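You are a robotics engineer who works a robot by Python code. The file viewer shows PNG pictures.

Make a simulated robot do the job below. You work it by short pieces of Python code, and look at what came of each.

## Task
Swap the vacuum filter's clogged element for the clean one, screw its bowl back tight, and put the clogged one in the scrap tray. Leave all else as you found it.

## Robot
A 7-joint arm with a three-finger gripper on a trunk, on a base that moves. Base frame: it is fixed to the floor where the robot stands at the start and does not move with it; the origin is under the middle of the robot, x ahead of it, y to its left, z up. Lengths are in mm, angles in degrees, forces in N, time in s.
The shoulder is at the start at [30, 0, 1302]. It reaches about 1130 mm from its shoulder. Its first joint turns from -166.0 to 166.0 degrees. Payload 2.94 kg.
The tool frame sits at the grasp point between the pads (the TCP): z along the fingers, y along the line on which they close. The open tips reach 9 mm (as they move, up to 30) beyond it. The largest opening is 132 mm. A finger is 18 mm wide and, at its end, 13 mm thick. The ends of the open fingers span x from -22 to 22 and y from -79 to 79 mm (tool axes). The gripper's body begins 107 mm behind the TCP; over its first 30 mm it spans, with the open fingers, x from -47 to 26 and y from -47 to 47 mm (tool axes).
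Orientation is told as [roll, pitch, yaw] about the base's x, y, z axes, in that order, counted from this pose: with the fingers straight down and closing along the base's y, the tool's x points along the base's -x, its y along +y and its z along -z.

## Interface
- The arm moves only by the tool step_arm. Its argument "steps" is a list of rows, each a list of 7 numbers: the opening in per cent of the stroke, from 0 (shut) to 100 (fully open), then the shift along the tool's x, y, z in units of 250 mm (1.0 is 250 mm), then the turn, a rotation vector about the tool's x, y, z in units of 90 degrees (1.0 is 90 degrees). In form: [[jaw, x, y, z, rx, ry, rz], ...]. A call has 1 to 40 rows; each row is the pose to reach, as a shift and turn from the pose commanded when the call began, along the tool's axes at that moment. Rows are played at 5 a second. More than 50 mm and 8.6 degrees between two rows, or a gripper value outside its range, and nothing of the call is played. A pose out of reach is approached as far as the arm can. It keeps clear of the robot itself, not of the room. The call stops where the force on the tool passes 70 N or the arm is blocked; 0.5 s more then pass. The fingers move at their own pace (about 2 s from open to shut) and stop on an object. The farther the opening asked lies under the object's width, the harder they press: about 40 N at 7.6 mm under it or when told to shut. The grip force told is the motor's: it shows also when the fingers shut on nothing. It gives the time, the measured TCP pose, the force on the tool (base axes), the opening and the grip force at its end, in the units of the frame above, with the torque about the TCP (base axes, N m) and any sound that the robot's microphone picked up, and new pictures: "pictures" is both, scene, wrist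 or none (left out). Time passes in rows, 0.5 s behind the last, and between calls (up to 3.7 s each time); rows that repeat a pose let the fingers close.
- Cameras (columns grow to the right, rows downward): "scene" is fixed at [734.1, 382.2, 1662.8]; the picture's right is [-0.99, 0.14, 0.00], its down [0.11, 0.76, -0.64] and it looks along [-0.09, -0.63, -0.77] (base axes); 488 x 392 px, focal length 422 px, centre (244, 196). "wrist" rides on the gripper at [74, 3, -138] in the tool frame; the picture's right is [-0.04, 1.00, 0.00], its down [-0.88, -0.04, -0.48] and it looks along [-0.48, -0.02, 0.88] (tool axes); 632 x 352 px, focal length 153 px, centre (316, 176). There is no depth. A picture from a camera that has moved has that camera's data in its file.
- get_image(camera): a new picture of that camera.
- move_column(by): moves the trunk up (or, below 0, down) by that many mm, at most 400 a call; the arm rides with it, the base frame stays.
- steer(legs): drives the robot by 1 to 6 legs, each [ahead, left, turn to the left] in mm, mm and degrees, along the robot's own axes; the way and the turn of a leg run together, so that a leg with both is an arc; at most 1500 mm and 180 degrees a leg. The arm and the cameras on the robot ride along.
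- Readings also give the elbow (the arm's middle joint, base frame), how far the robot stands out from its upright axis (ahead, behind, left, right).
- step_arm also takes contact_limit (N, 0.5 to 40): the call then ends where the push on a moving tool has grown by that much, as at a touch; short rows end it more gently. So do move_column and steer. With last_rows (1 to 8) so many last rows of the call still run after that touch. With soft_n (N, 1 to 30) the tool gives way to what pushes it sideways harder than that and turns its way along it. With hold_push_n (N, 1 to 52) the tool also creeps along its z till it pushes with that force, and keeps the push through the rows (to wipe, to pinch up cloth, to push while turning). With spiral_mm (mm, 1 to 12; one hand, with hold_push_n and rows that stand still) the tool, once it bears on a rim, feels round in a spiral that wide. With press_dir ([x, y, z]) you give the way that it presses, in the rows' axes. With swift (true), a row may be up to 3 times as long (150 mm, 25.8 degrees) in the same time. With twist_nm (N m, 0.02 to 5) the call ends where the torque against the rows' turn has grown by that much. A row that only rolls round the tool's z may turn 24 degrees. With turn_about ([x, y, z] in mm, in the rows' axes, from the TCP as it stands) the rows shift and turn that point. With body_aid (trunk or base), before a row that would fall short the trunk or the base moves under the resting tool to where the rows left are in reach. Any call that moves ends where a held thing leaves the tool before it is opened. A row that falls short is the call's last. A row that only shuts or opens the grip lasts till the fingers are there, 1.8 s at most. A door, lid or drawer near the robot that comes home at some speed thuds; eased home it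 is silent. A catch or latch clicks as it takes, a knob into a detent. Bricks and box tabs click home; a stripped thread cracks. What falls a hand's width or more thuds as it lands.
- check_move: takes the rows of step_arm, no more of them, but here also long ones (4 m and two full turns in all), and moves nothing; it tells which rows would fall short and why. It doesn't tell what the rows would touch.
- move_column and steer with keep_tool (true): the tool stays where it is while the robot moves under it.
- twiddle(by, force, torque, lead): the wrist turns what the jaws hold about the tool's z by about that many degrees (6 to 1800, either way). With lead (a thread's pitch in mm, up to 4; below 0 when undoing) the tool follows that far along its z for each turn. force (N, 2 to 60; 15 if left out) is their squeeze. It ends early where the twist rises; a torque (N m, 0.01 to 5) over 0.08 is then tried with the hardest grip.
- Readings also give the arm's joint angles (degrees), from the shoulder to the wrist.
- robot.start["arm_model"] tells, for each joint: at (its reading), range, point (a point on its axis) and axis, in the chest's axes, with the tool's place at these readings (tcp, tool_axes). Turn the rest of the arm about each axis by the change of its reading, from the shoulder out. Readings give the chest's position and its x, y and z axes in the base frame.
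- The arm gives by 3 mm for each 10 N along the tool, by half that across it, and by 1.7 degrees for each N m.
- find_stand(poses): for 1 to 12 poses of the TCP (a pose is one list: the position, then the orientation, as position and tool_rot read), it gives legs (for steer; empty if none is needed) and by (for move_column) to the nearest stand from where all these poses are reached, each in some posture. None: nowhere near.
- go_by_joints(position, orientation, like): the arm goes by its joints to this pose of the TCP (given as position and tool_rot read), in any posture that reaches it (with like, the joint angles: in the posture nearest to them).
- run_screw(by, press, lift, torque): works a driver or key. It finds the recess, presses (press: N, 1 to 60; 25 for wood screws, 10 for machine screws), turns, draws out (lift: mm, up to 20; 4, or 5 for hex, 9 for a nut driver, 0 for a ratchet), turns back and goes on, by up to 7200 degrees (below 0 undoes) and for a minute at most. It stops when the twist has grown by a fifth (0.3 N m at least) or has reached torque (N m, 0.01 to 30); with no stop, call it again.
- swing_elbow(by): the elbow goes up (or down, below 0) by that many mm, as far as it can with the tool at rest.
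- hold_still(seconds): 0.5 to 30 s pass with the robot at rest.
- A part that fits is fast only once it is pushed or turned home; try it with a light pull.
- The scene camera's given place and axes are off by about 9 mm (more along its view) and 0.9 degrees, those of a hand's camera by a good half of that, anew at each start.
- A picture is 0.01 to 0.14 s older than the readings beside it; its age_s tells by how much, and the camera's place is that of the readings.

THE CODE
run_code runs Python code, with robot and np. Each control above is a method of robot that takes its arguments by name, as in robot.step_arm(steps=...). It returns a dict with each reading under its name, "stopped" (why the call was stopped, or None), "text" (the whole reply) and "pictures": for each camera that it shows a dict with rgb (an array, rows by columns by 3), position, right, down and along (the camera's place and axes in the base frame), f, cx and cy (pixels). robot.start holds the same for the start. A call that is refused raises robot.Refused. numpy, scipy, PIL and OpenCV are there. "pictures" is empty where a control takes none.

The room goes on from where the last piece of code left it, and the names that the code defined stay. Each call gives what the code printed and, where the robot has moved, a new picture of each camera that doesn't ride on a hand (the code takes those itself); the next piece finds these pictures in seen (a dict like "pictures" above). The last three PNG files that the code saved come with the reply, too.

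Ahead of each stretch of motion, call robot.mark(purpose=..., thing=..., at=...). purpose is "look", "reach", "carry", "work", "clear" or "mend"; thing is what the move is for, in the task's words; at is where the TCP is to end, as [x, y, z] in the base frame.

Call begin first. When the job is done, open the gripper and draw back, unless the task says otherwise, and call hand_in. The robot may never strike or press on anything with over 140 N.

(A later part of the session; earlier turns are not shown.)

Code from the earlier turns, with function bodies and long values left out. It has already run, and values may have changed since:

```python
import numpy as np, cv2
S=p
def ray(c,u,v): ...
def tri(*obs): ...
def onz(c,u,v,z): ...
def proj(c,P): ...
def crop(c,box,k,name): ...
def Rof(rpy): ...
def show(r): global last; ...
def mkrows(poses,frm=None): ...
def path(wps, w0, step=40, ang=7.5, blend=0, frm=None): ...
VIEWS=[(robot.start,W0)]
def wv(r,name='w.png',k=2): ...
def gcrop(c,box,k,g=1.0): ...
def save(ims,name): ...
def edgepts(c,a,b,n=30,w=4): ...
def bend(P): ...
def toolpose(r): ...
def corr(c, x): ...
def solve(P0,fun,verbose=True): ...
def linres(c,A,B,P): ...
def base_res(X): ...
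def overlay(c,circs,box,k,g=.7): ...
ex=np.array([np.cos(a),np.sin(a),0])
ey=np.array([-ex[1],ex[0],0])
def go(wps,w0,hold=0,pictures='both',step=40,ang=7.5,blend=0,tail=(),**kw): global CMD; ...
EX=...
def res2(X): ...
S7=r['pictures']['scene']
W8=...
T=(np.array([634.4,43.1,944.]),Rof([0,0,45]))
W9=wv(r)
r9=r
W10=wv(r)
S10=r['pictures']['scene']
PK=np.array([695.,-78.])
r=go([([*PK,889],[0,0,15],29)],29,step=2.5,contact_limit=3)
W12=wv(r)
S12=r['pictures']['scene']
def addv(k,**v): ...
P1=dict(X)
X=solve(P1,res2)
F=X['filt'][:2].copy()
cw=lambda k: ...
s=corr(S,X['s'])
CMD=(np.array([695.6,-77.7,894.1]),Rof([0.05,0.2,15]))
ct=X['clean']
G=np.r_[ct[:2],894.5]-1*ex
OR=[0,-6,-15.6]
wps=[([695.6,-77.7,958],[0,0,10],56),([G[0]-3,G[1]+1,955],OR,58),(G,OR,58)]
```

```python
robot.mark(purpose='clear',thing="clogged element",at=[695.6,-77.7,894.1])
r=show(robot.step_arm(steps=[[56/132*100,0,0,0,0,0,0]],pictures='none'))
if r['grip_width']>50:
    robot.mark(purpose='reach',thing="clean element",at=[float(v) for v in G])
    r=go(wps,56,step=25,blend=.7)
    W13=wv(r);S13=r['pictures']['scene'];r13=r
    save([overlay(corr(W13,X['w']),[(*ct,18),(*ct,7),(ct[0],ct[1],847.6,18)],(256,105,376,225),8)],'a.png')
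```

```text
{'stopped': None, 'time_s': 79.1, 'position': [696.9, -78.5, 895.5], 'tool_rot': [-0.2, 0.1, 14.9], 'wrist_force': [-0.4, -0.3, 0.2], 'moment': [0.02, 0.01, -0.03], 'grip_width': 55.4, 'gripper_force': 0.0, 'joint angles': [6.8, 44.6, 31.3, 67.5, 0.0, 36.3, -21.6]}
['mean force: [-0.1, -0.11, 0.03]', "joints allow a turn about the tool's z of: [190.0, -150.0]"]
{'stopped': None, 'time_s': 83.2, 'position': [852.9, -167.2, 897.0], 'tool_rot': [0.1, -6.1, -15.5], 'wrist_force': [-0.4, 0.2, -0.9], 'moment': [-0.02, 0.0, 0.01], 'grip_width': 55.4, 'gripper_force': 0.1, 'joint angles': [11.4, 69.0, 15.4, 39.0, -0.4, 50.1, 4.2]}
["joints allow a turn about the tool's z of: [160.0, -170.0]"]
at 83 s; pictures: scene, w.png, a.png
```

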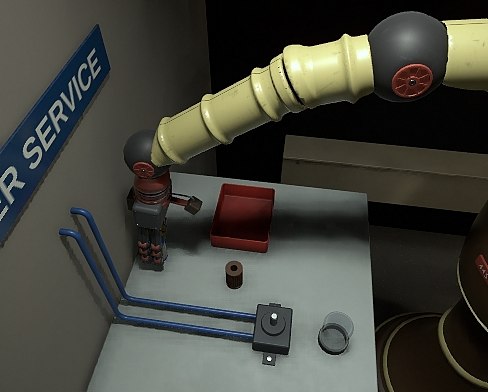

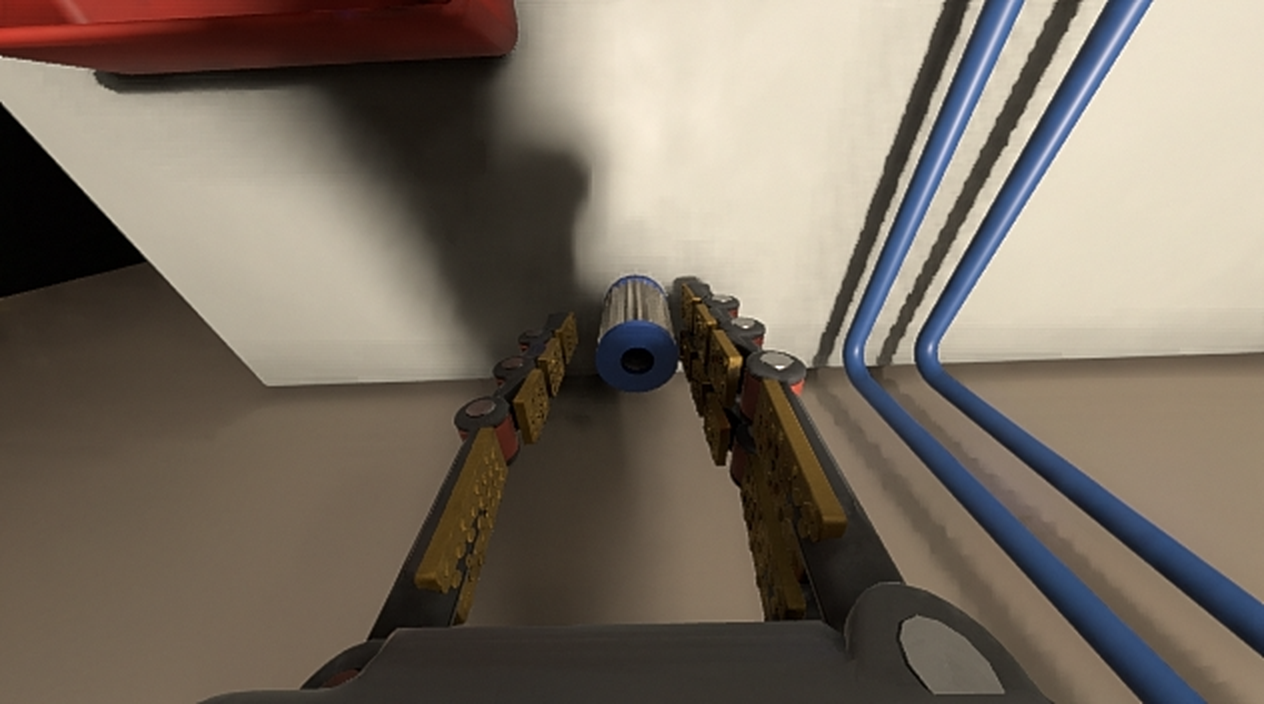

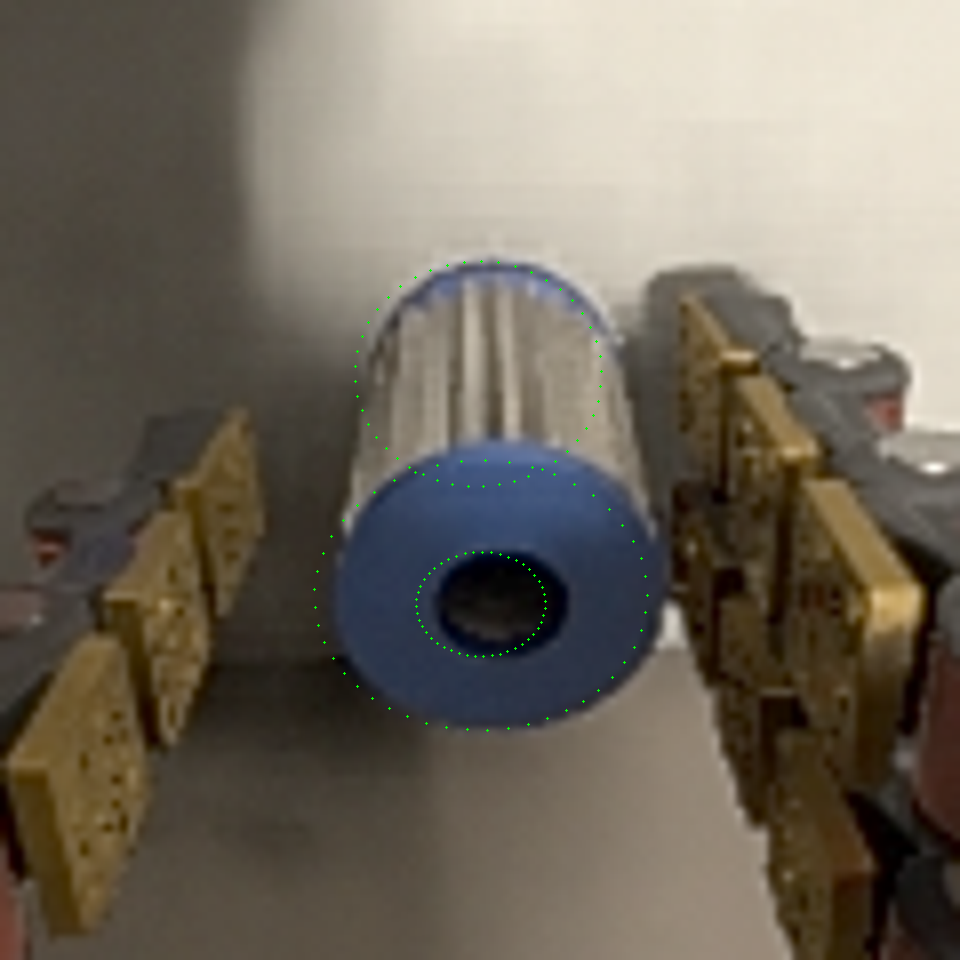

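```python
c=corr(W13,X['w']);p,Rr=toolpose(r13);q=onz(c,318.7,180.4,903.5);print(q,Rr.T@(q-p))
c9=corr(W9,X['w']);p9,R9=toolpose(r9);q9=onz(c9,314.3,181.1,953.2);print(q9,R9.T@(q9-p9))
dy=(Rr.T@(q-p))[1]-(R9.T@(q9-p9))[1]
dx=(q-p)@ex-1.0
print(dx,dy)
CMD=(np.array([852.9,-166.8,896.2]),Rof(OR))
G2=CMD[0]+dx*ex+dy*ey;G2[2]=894.5
robot.mark(purpose='reach',thing="clean element",at=[float(v) for v in G2])
T=(G2,Rof(OR))
r=show(robot.step_arm(steps=mkrows([(*T,50),(*T,44),(*T,29)],CMD),pictures='both'));CMD=T
W14=wv(r);r14=r
save([overlay(corr(W14,X['w']),[(*q,18),(*q,7),(q[0],q[1],847.6,18)],(256,105,376,225),8)],'a.png')
```

```text
[ 854.3 -163.4  903.5] [-1.02240454  4.04714184 -6.4206956 ]
[635.3  42.9 953.2] [ 0.59148053 -0.06959985 -8.6032149 ]
-0.6715169179701104 4.116741685250913
{'stopped': None, 'time_s': 85.2, 'position': [853.4, -162.3, 892.5], 'tool_rot': [0.0, -5.8, -15.5], 'wrist_force': [0.2, -0.2, -0.6], 'moment': [0.02, -0.02, 0.0], 'grip_width': 34.9, 'gripper_force': 23.3, 'joint angles': [11.2, 69.3, 15.3, 38.8, -0.4, 50.2, 4.5]}
['mean force: [0.09, 0.17, 0.37]', "joints allow a turn about the tool's z of: [160.0, -170.0]"]
at 85 s; pictures: scene, w.png, a.png
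```

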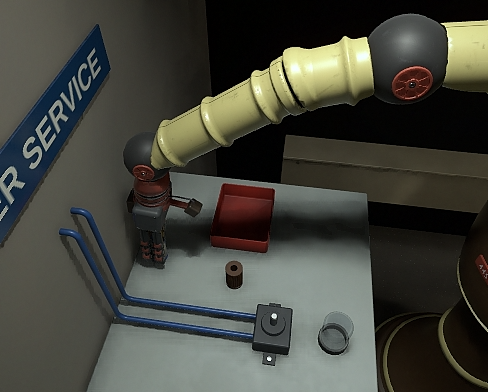

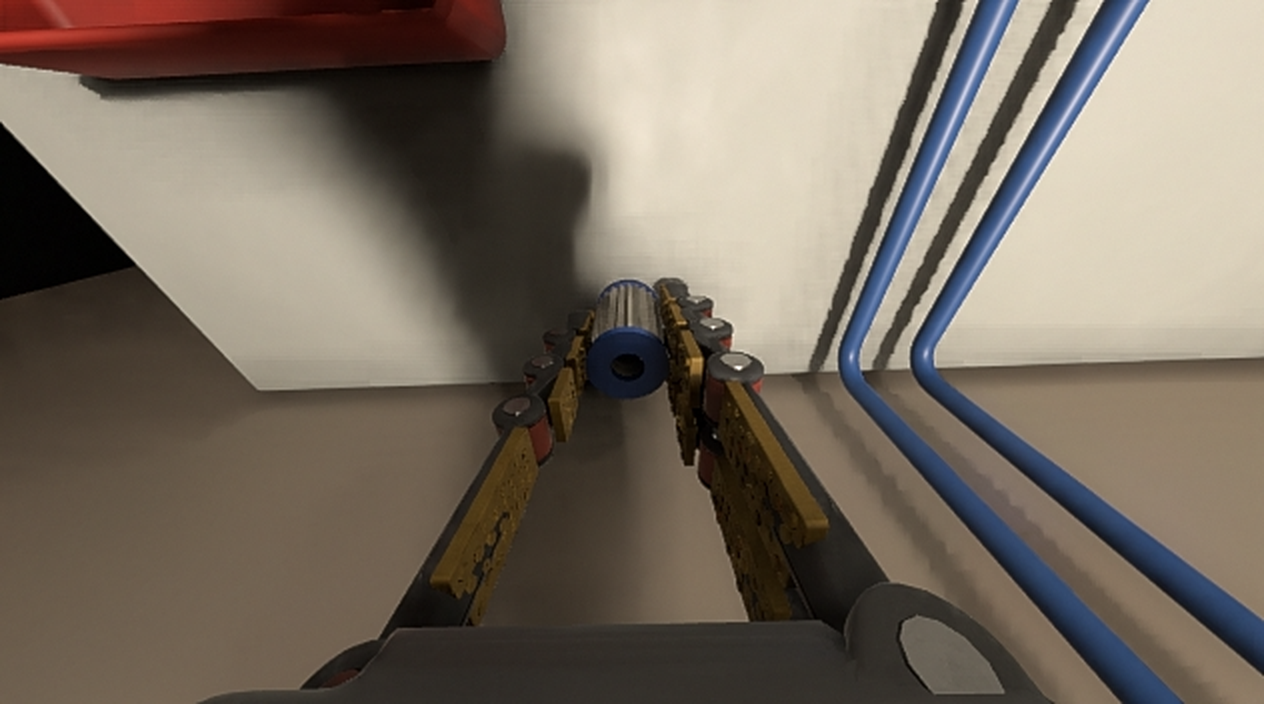

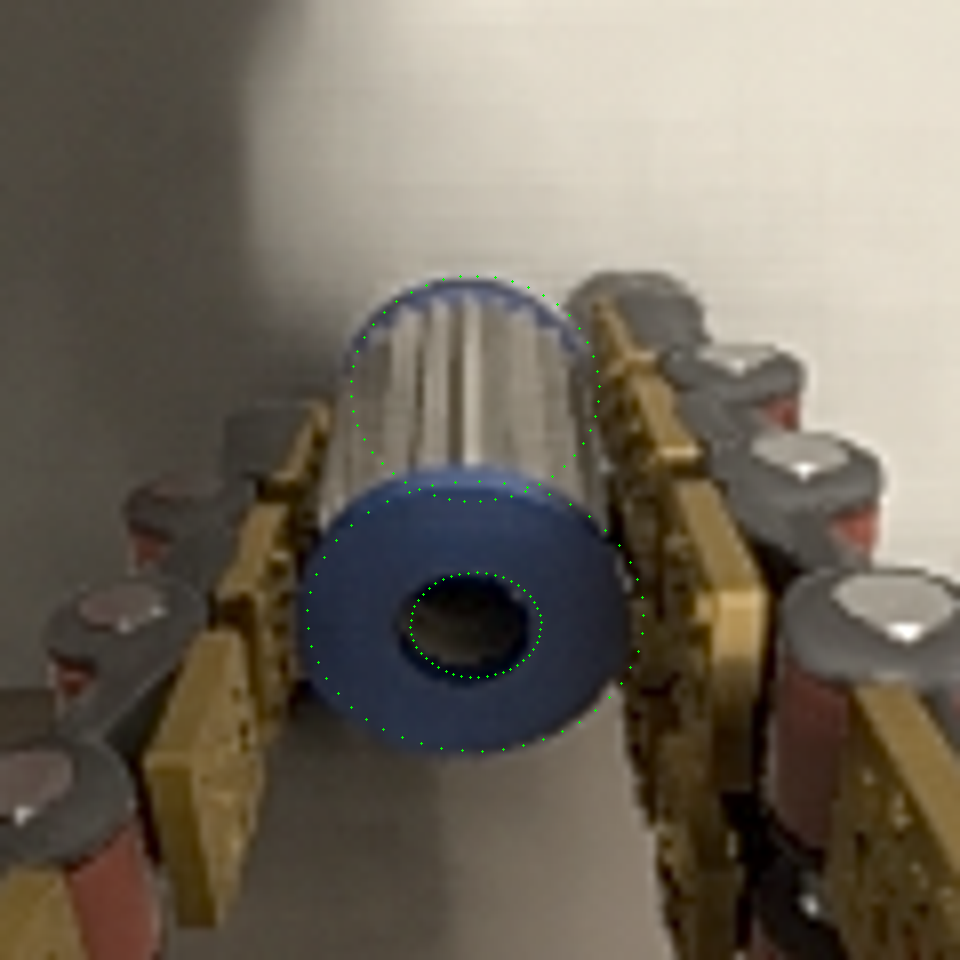

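```python
c=corr(W14,X['w']);p,Rr=toolpose(r14);q=onz(c,314.0,183.6,903.5-0.8);offt=Rr.T@(q-p);offb=Rr.T@(q-[0,0,56]-p);print(offt,offb)
CMD=(G2+[0,0.2,-0.8],Rof(OR))
F=np.array([634.6,43.0]);O2=[0,-6,45]
H=np.r_[F,932]-Rof(O2)@offb;print(H)
robot.mark(purpose='carry',thing="clean element",at=[float(H[0]),float(H[1]),943.])
r=go([([G2[0]-4,G2[1]+1,975],OR,29),([H[0],H[1],1003],O2,29),(H,O2,29)],29,step=28,blend=.6)
W15=wv(r);S15=r['pictures']['scene'];r15=r
p,Rr=toolpose(r);tp=p+Rr@offt;bt=p+Rr@offb;print(tp,bt)
save([overlay(corr(W15,X['w']),[(*tp,18),(*tp,7),(*bt,18),(*F,897.5,21)],(256,85,376,205),8)],'a.png')
save([overlay(corr(S15,X['s']),[(*tp,18),(*bt,18),(*F,897.5,21)],(240,270,320,370),10,.5)],'b.png')
```

```text
[-2.96834358 -2.15802929 -9.95097211] [ 2.69080907 -2.15802929 45.76234758]
[631.58388649  43.03580078 977.79292279]
{'stopped': None, 'time_s': 90.0, 'position': [631.4, 42.1, 978.3], 'tool_rot': [0.1, -6.2, 45.1], 'wrist_force': [0.2, -0.2, -0.2], 'moment': [-0.02, 0.03, -0.02], 'grip_width': 34.9, 'gripper_force': 23.5, 'joint angles': [-2.1, 25.2, 37.4, 83.9, 8.8, 29.1, -50.6]}
["joints allow a turn about the tool's z of: [220.0, -120.0]"]
[634.26562118  41.89378675 988.50958821] [634.47269804  42.23934369 932.51103725]
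at 90 s; pictures: scene, w.png, a.png, b.png
```

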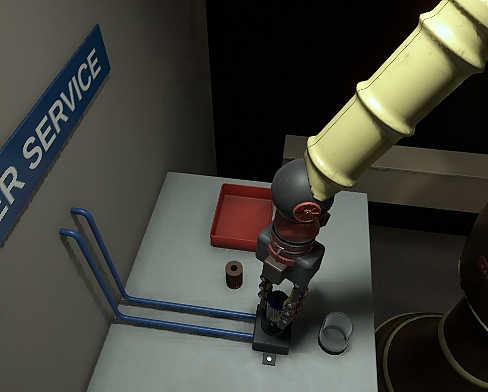

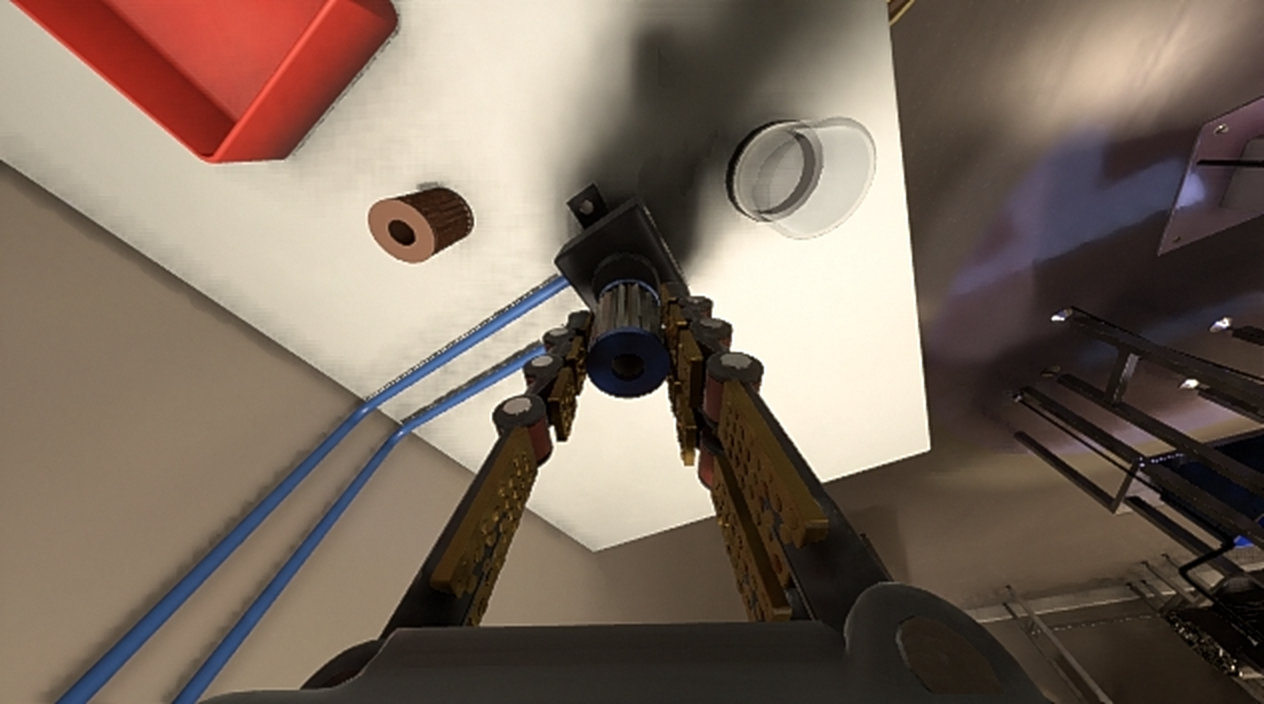

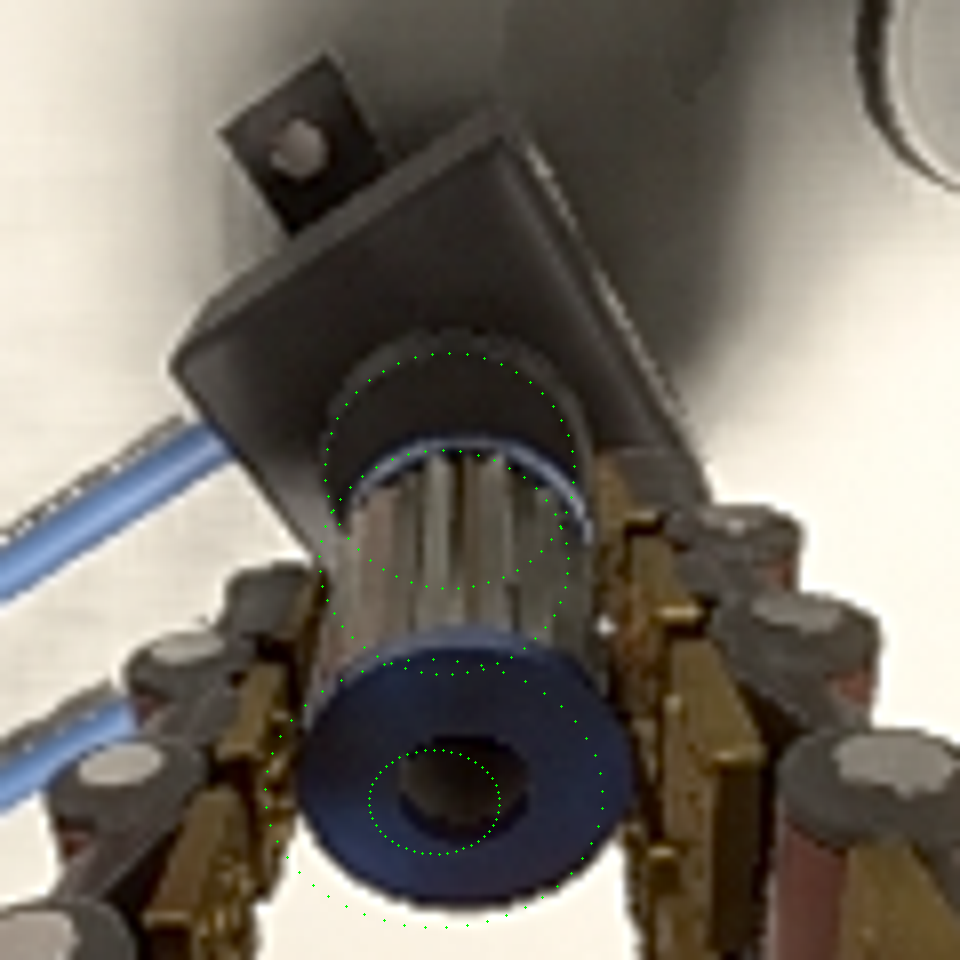

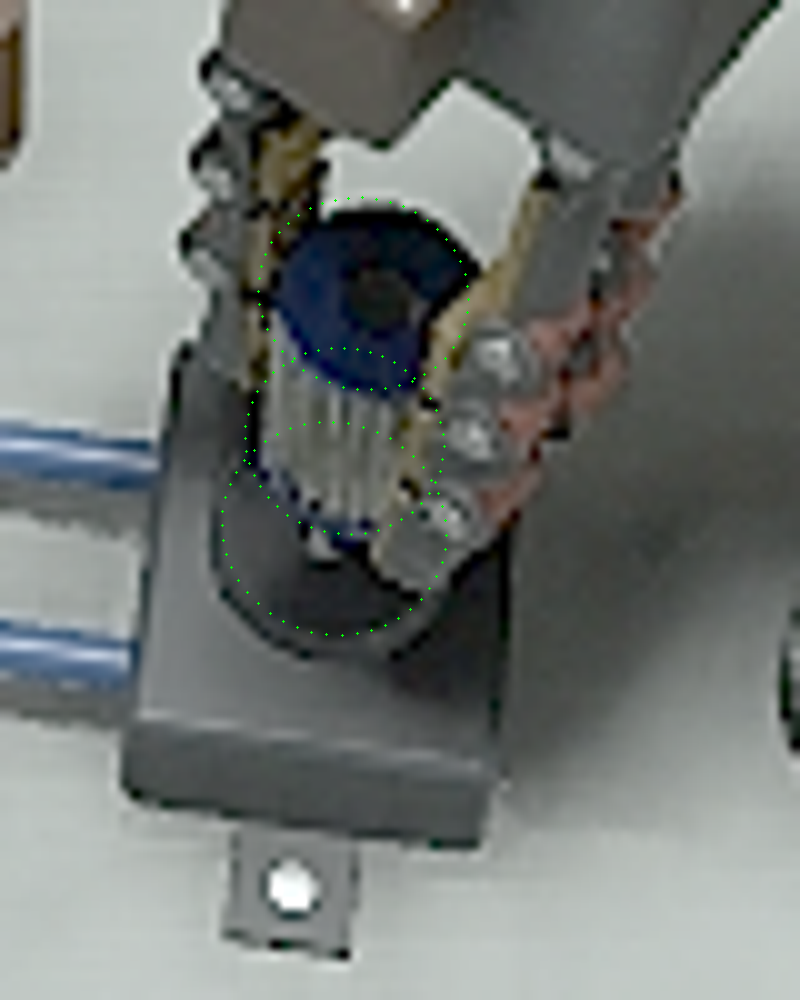

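```python
offs=[]
for rr,cc in VIEWS:
    if 'position' in rr:
        p,Rr=toolpose(rr);offs.append(Rr.T@(cc['position']-p))
print(np.round(offs,1),np.mean(offs,0))
addv(15,c=W15,sm=(256+299/8,85+150/8),ed={'back':[((3,82),(172,196)),((250,245),(292,272))],'front':[((445,14),(464,218))],'pos':[((303,274),(352,261)),((418,239),(460,226))]})
P1=dict(X);P1['e15']=np.zeros(6);X=solve(P1,res2,False);print(X['e15'],X['filt'])
def incam(c,P): return np.array([c['right'],c['down'],c['along']])@(P-c['position'])
def fromcam(c,q): return np.array([c['right'],c['down'],c['along']]).T@q+c['position']
c14=corr(W14,X['w']);q=onz(c14,314.0,183.6,903.5)
tp=fromcam(cw(15),incam(c14,q));bt=fromcam(cw(15),incam(c14,q-[0,0,56]));print(tp,bt)
save([overlay(cw(15),[(*tp,18),(*tp,7),(*bt,18),(*F,897.5,21)],(256,85,376,205),8)],'a.png')
save([overlay(corr(S15,X['s']),[(*tp,18),(*bt,18),(*F,897.5,21)],(240,270,320,370),10,.5)],'b.png')
```

```text
[[  74.5    3.  -137.3]
 [  72.7    4.6 -138. ]
 [  74.8    3.  -138.1]
 [  73.8    3.5 -137. ]
 [  73.8    2.  -137.9]
 [  72.6    4.6 -137.7]
 [  75.6    4.2 -136.7]
 [  74.4    3.3 -137.1]
 [  74.4    1.6 -138.4]
 [  74.8    3.5 -138.8]
 [  75.7    3.6 -136.8]
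 [  75.3    2.5 -139.9]
 [  75.2    2.8 -138.4]
 [  73.8    3.7 -137. ]
 [  74.2    1.5 -139.1]
 [  74.1    4.4 -137.3]] [  74.3494576     3.22854359 -137.8454847 ]
15 [('back', (np.float64(0.01), np.float64(0.04))), ('back', (np.float64(0.71), np.float64(0.19))), ('front', (np.float64(0.26), np.float64(0.03))), ('pos', (np.float64(0.06), np.float64(0.02))), ('pos', (np.float64(0.03), np.float64(0.03)))]
[ 0.15190275 -0.24646168 -0.40723861 -0.01407351 -0.22023006  0.00232774] [634.38361804  42.92115485 953.55992811  52.22136479   6.67802708]
[631.58085493  43.18321954 987.3032996 ] [631.65656955  43.28781915 931.30686271]
at 90 s; pictures: a.png, b.png
```

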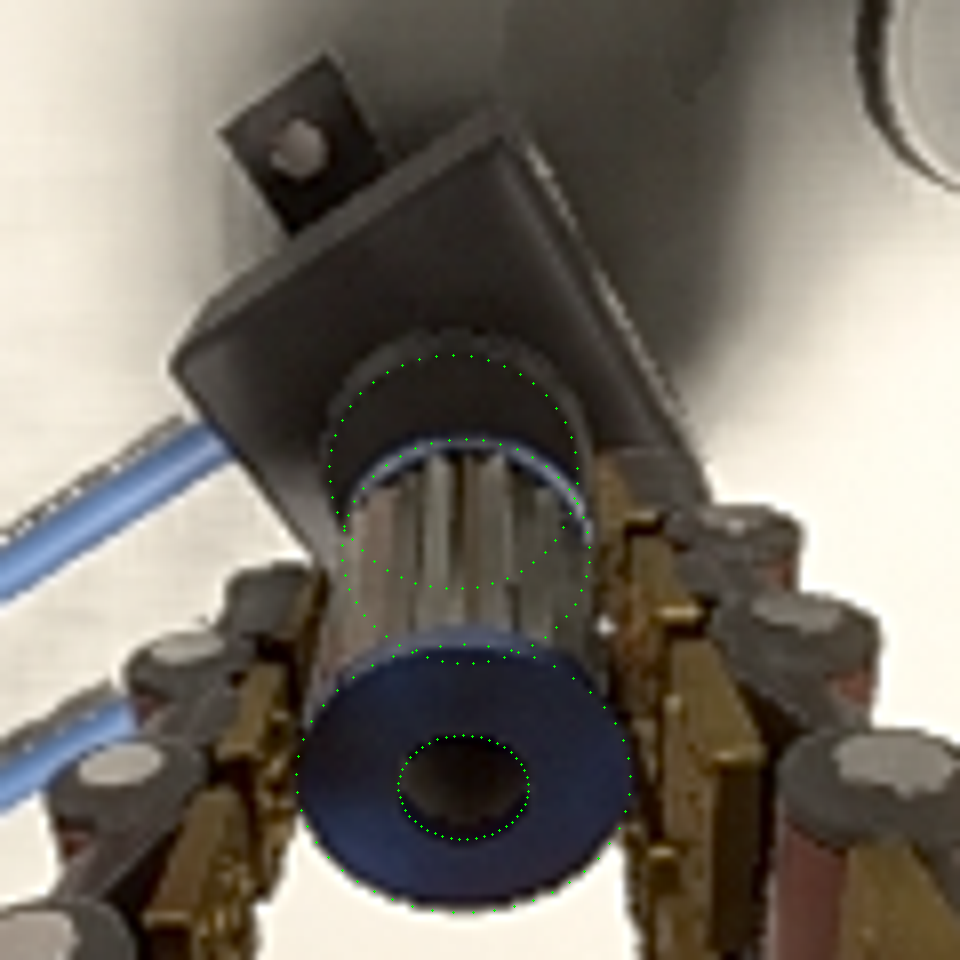

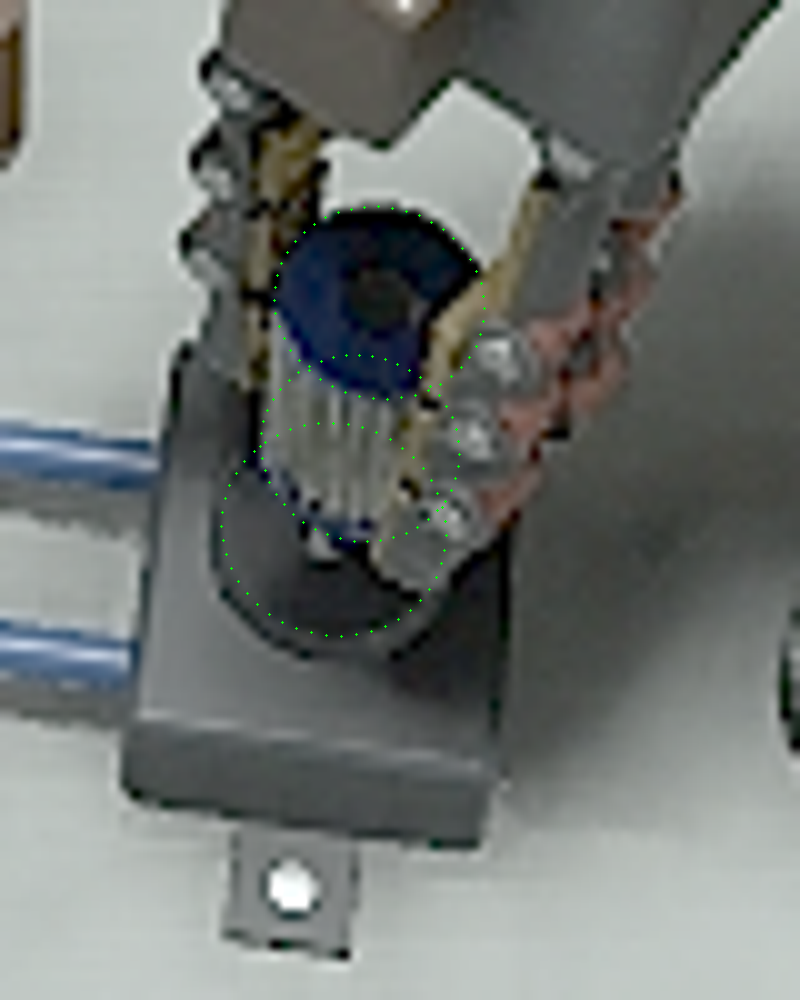

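```python
H2=H+[2.8,-0.25,0]
robot.mark(purpose='work',thing="clean element",at=[float(H2[0]),float(H2[1]),float(H2[2]-34)])
r=go([(H2-[0,0,2],O2,29),(H2-[0,0,40],O2,29)],29,step=4,contact_limit=10)
W16=wv(r);S16=r['pictures']['scene']
c=corr(W16,X['w']);tp=fromcam(c,incam(c14,q));bt=fromcam(c,incam(c14,q-[0,0,56]));print(tp,bt)
save([overlay(c,[(*tp,18),(*tp,7),(*bt,18),(*F,897.5,21)],(256,85,376,205),8)],'a.png')
save([overlay(corr(S16,X['s']),[(*F,953.3,18),(*F,897.5,18)],(240,270,320,370),10,.5)],'b.png')
```

```text
{'stopped': "stopped in row 13: the force on the tool changed by as much as was asked; the commanded pose now lies on the row's line, as far along as the tool got", 'time_s': 93.4, 'position': [635.6, 42.5, 943.5], 'tool_rot': [0.1, -6.2, 45.1], 'wrist_force': [0.0, 0.2, 2.3], 'moment': [-0.02, 0.0, -0.01], 'grip_width': 34.9, 'gripper_force': 23.7, 'joint angles': [-2.1, 28.7, 38.4, 81.8, 9.6, 26.7, -51.4]}
["joints allow a turn about the tool's z of: [220.0, -120.0]", "stopped in row 13: the force on the tool changed by as much as was asked; the commanded pose now lies on the row's line, as far along as the tool got"]
[634.21832028  43.0644928  953.21069931] [634.28055644  43.27462776 897.21422563]
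at 93 s; pictures: scene, w.png, a.png, b.png
```

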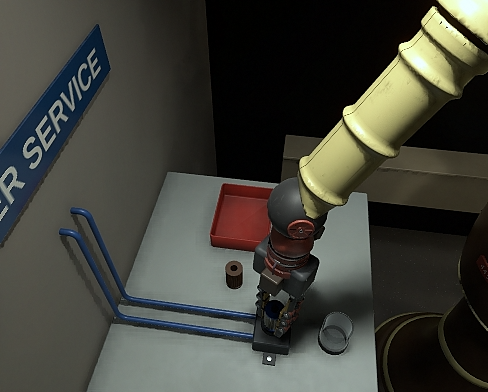

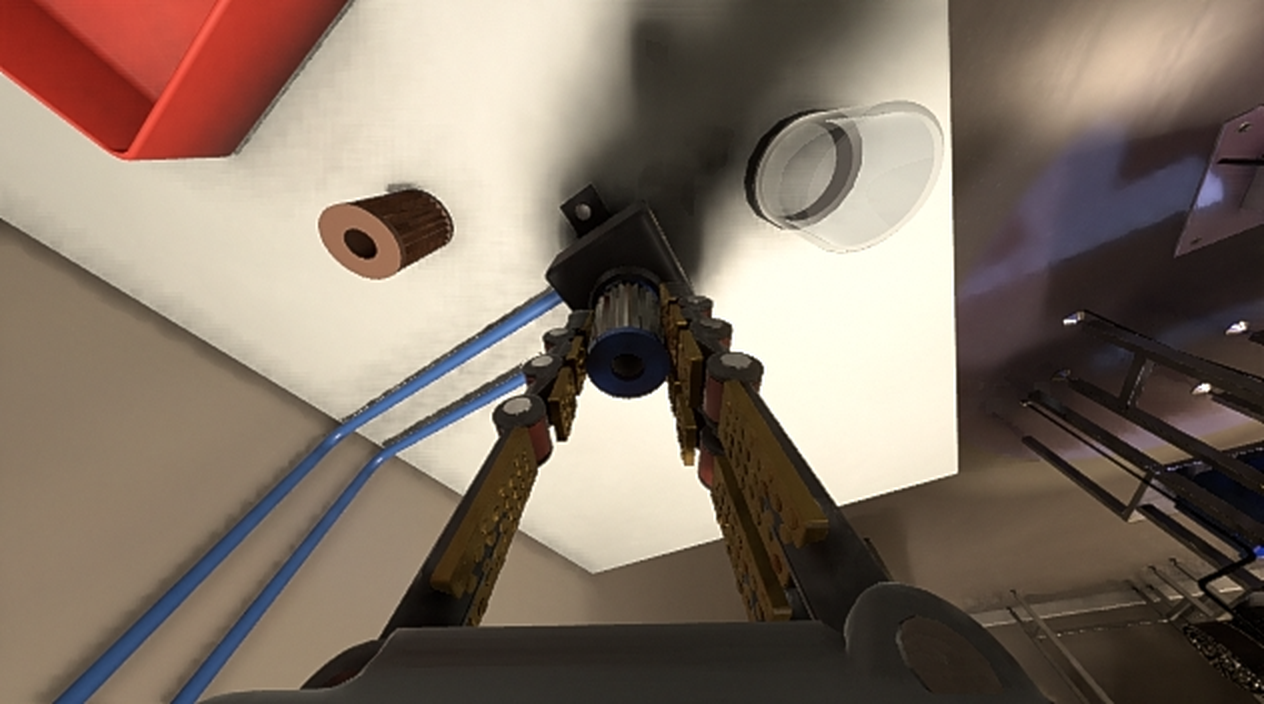

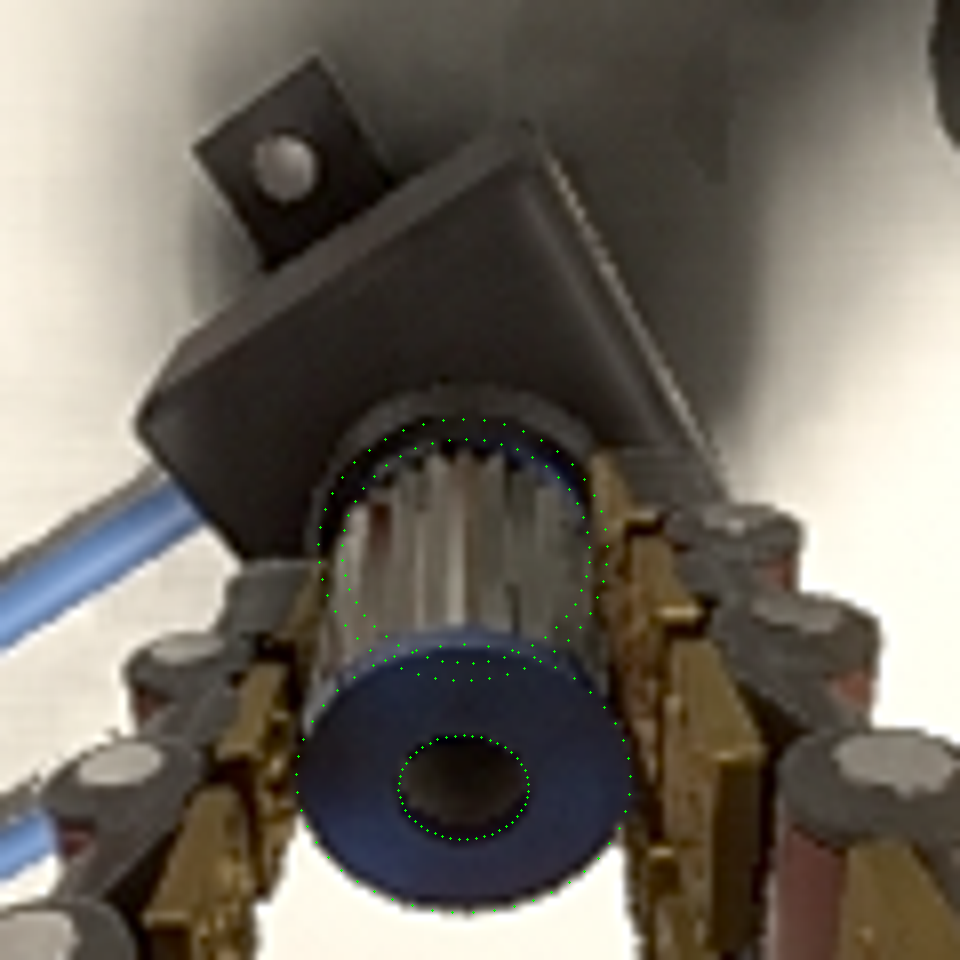

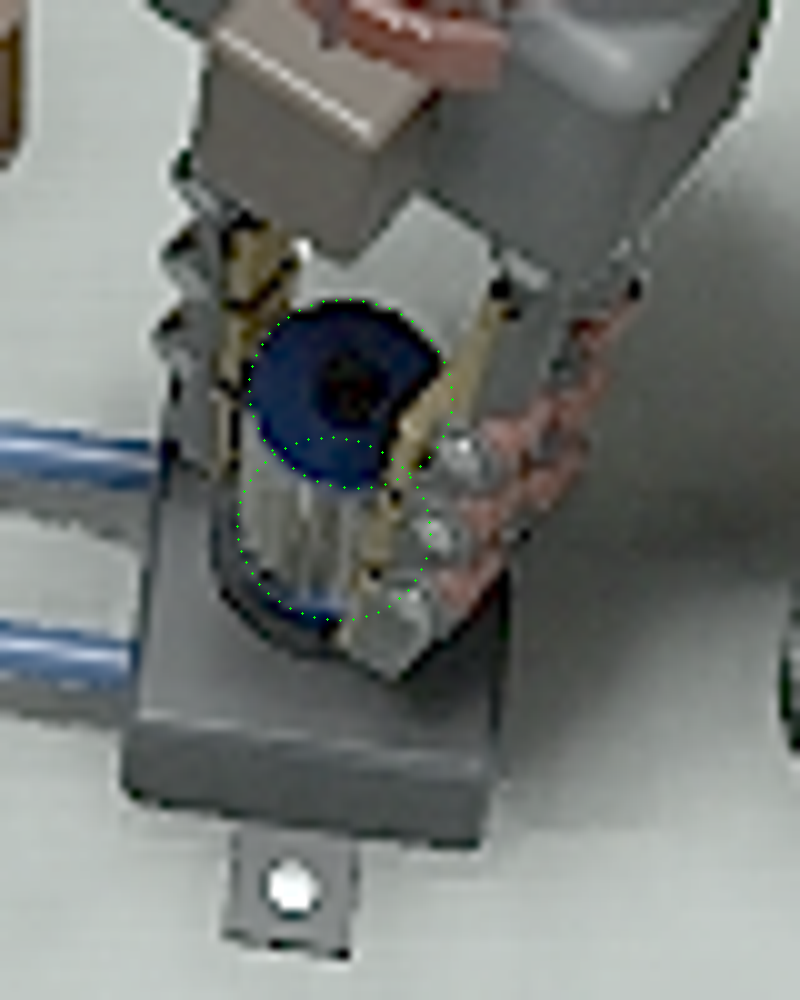

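```python
def bc(x,y,zt,zr=860,rr=28): return [(x,y,zt,26.8),(x,y,847.6,rr),(x,y,zr,rr)]
cs=bc(519.3,71.5,919)
save([overlay(c,cs,(362,40,482,135),9,.9)],'a.png')
save([overlay(corr(S12,X['s']),cs,(308,302,362,362),15,.9),gcrop(S12,(308,302,362,362),15,.9)],'b.png')
save([gcrop(W16,(362,40,482,135),9,.9)],'c.png')
```

```text
at 93 s; pictures: a.png, b.png, c.png
```

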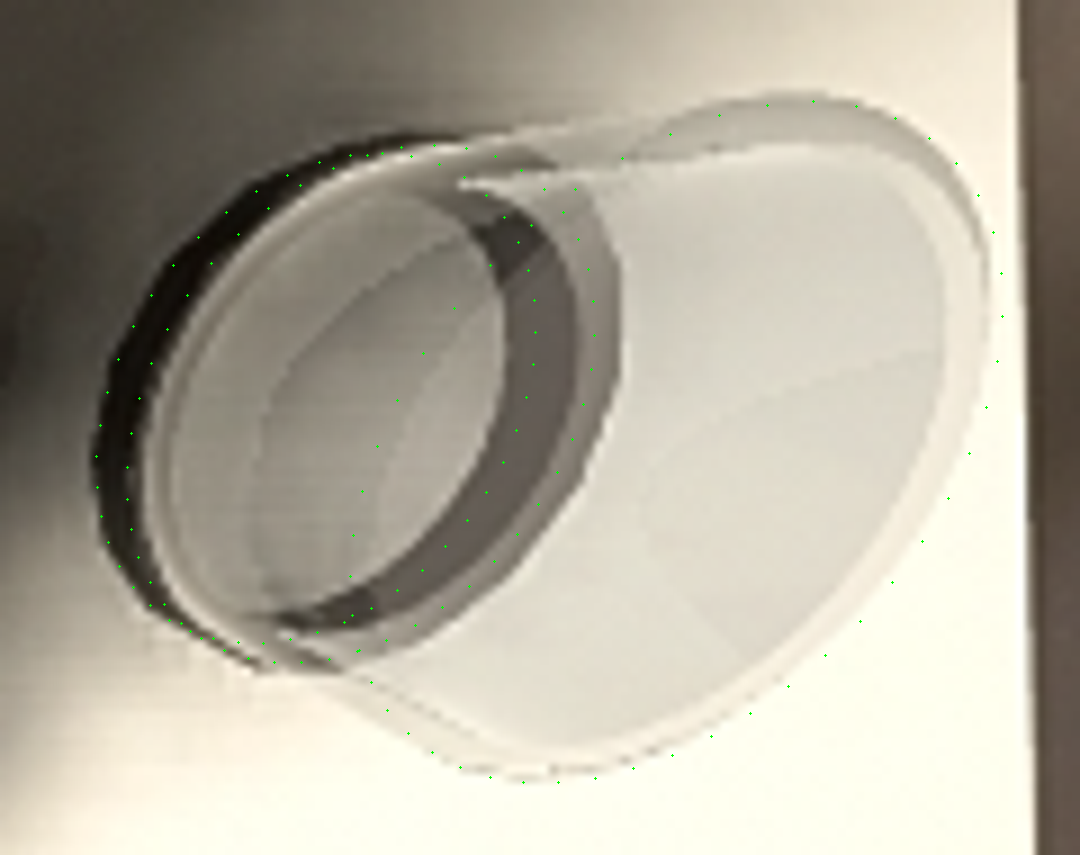

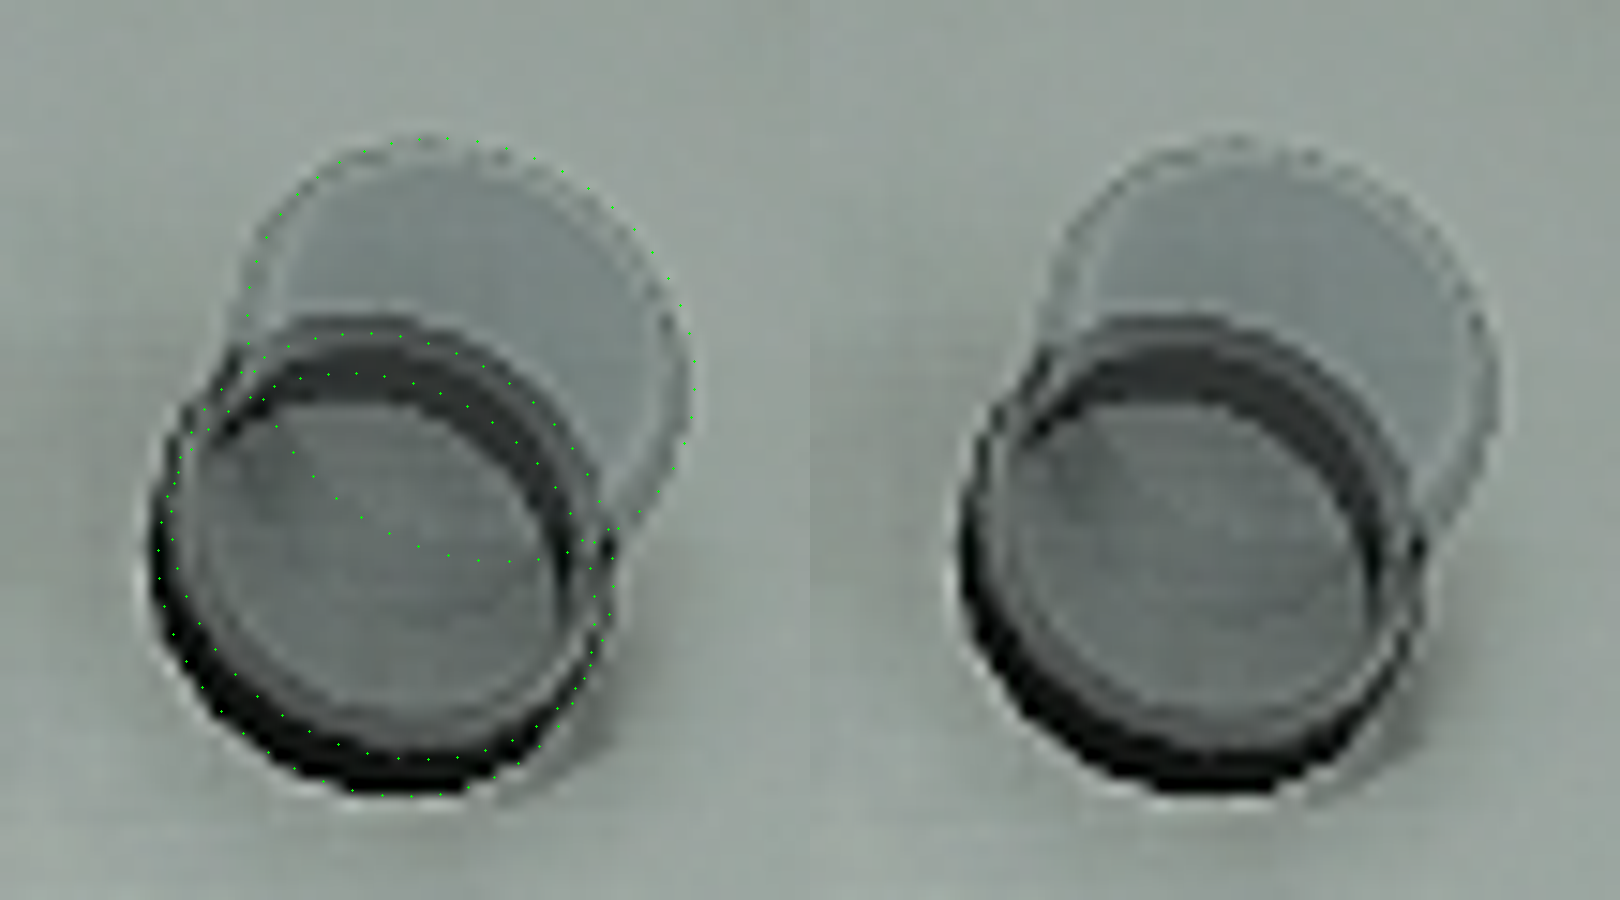

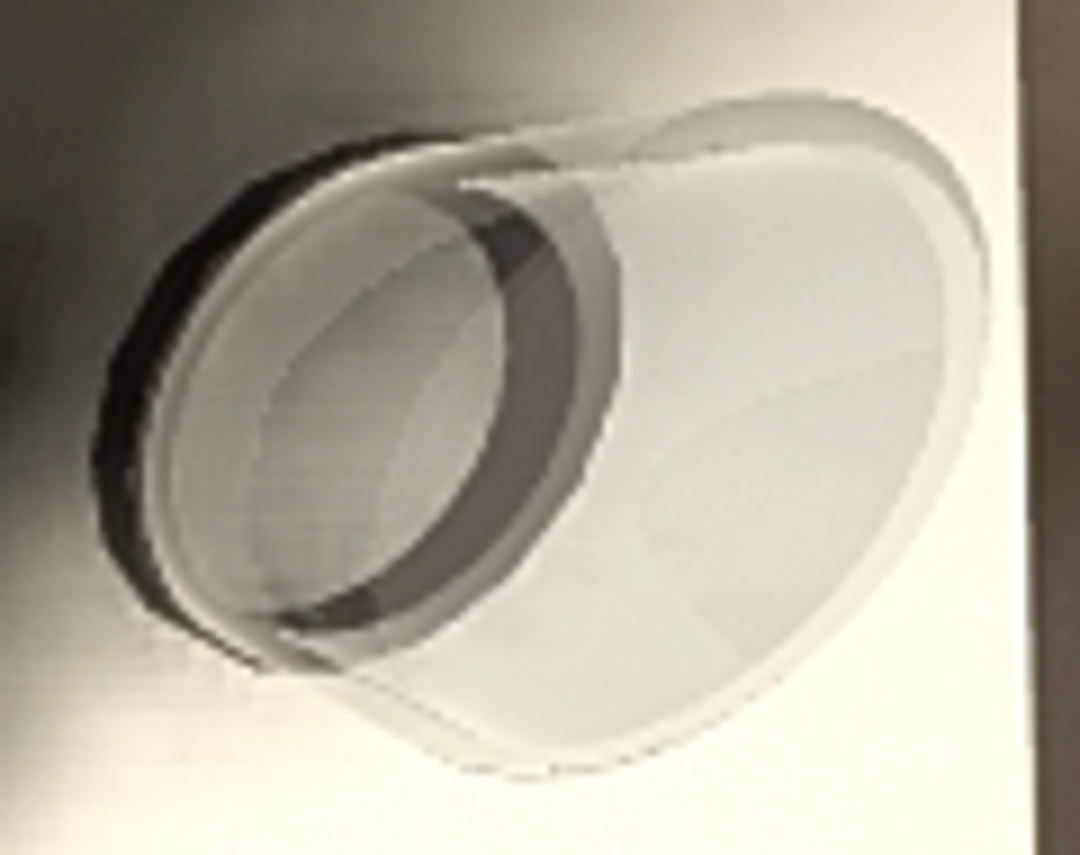

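```python
CMD=(np.array([634.4,42.7,943.4]),Rof(O2));BP=np.array([519.8,71.0])
robot.mark(purpose='clear',thing="clean element",at=[634.4,42.7,943.4])
r=show(robot.step_arm(steps=[[56/132*100,0,0,0,0,0,0]],pictures='none'))
if r['grip_width']>50:
    robot.mark(purpose='reach',thing="vacuum filter's bowl",at=[*BP,904])
    r=go([([634.4,42.7,1012],[0,-4,45],66),([*BP,1000],[0,0,45],76),([*BP,904],[0,0,45],76)],56,step=25,blend=.7)
    W17=wv(r);S17=r['pictures']['scene'];r17=r
    save([overlay(corr(W17,X['w']),bc(*BP,919.5,rr=29),(256,105,376,225),8)],'a.png')
    save([gcrop(cc,(245,285,305,370),10,.7) for cc in (S7,S17)],'b.png')
```

```text
{'stopped': None, 'time_s': 94.4, 'position': [632.4, 42.3, 943.9], 'tool_rot': [0.1, -6.1, 45.1], 'wrist_force': [-0.4, -0.6, 0.8], 'moment': [-0.01, -0.01, 0.02], 'grip_width': 56.4, 'gripper_force': 0.0, 'joint angles': [-2.1, 28.6, 38.5, 82.0, 9.5, 26.6, -51.4]}
['mean force: [0.11, 0.11, 0.76]', "joints allow a turn about the tool's z of: [220.0, -120.0]"]
{'stopped': None, 'time_s': 97.5, 'position': [518.3, 70.3, 902.7], 'tool_rot': [0.1, -0.1, 45.1], 'wrist_force': [0.1, 0.6, 0.2], 'moment': [-0.02, 0.01, -0.01], 'grip_width': 74.1, 'gripper_force': 0.0, 'joint angles': [-7.9, 23.4, 44.9, 92.5, 0.8, 18.7, -37.9]}
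["joints allow a turn about the tool's z of: [210.0, -130.0]"]
at 98 s; pictures: scene, w.png, a.png, b.png
```

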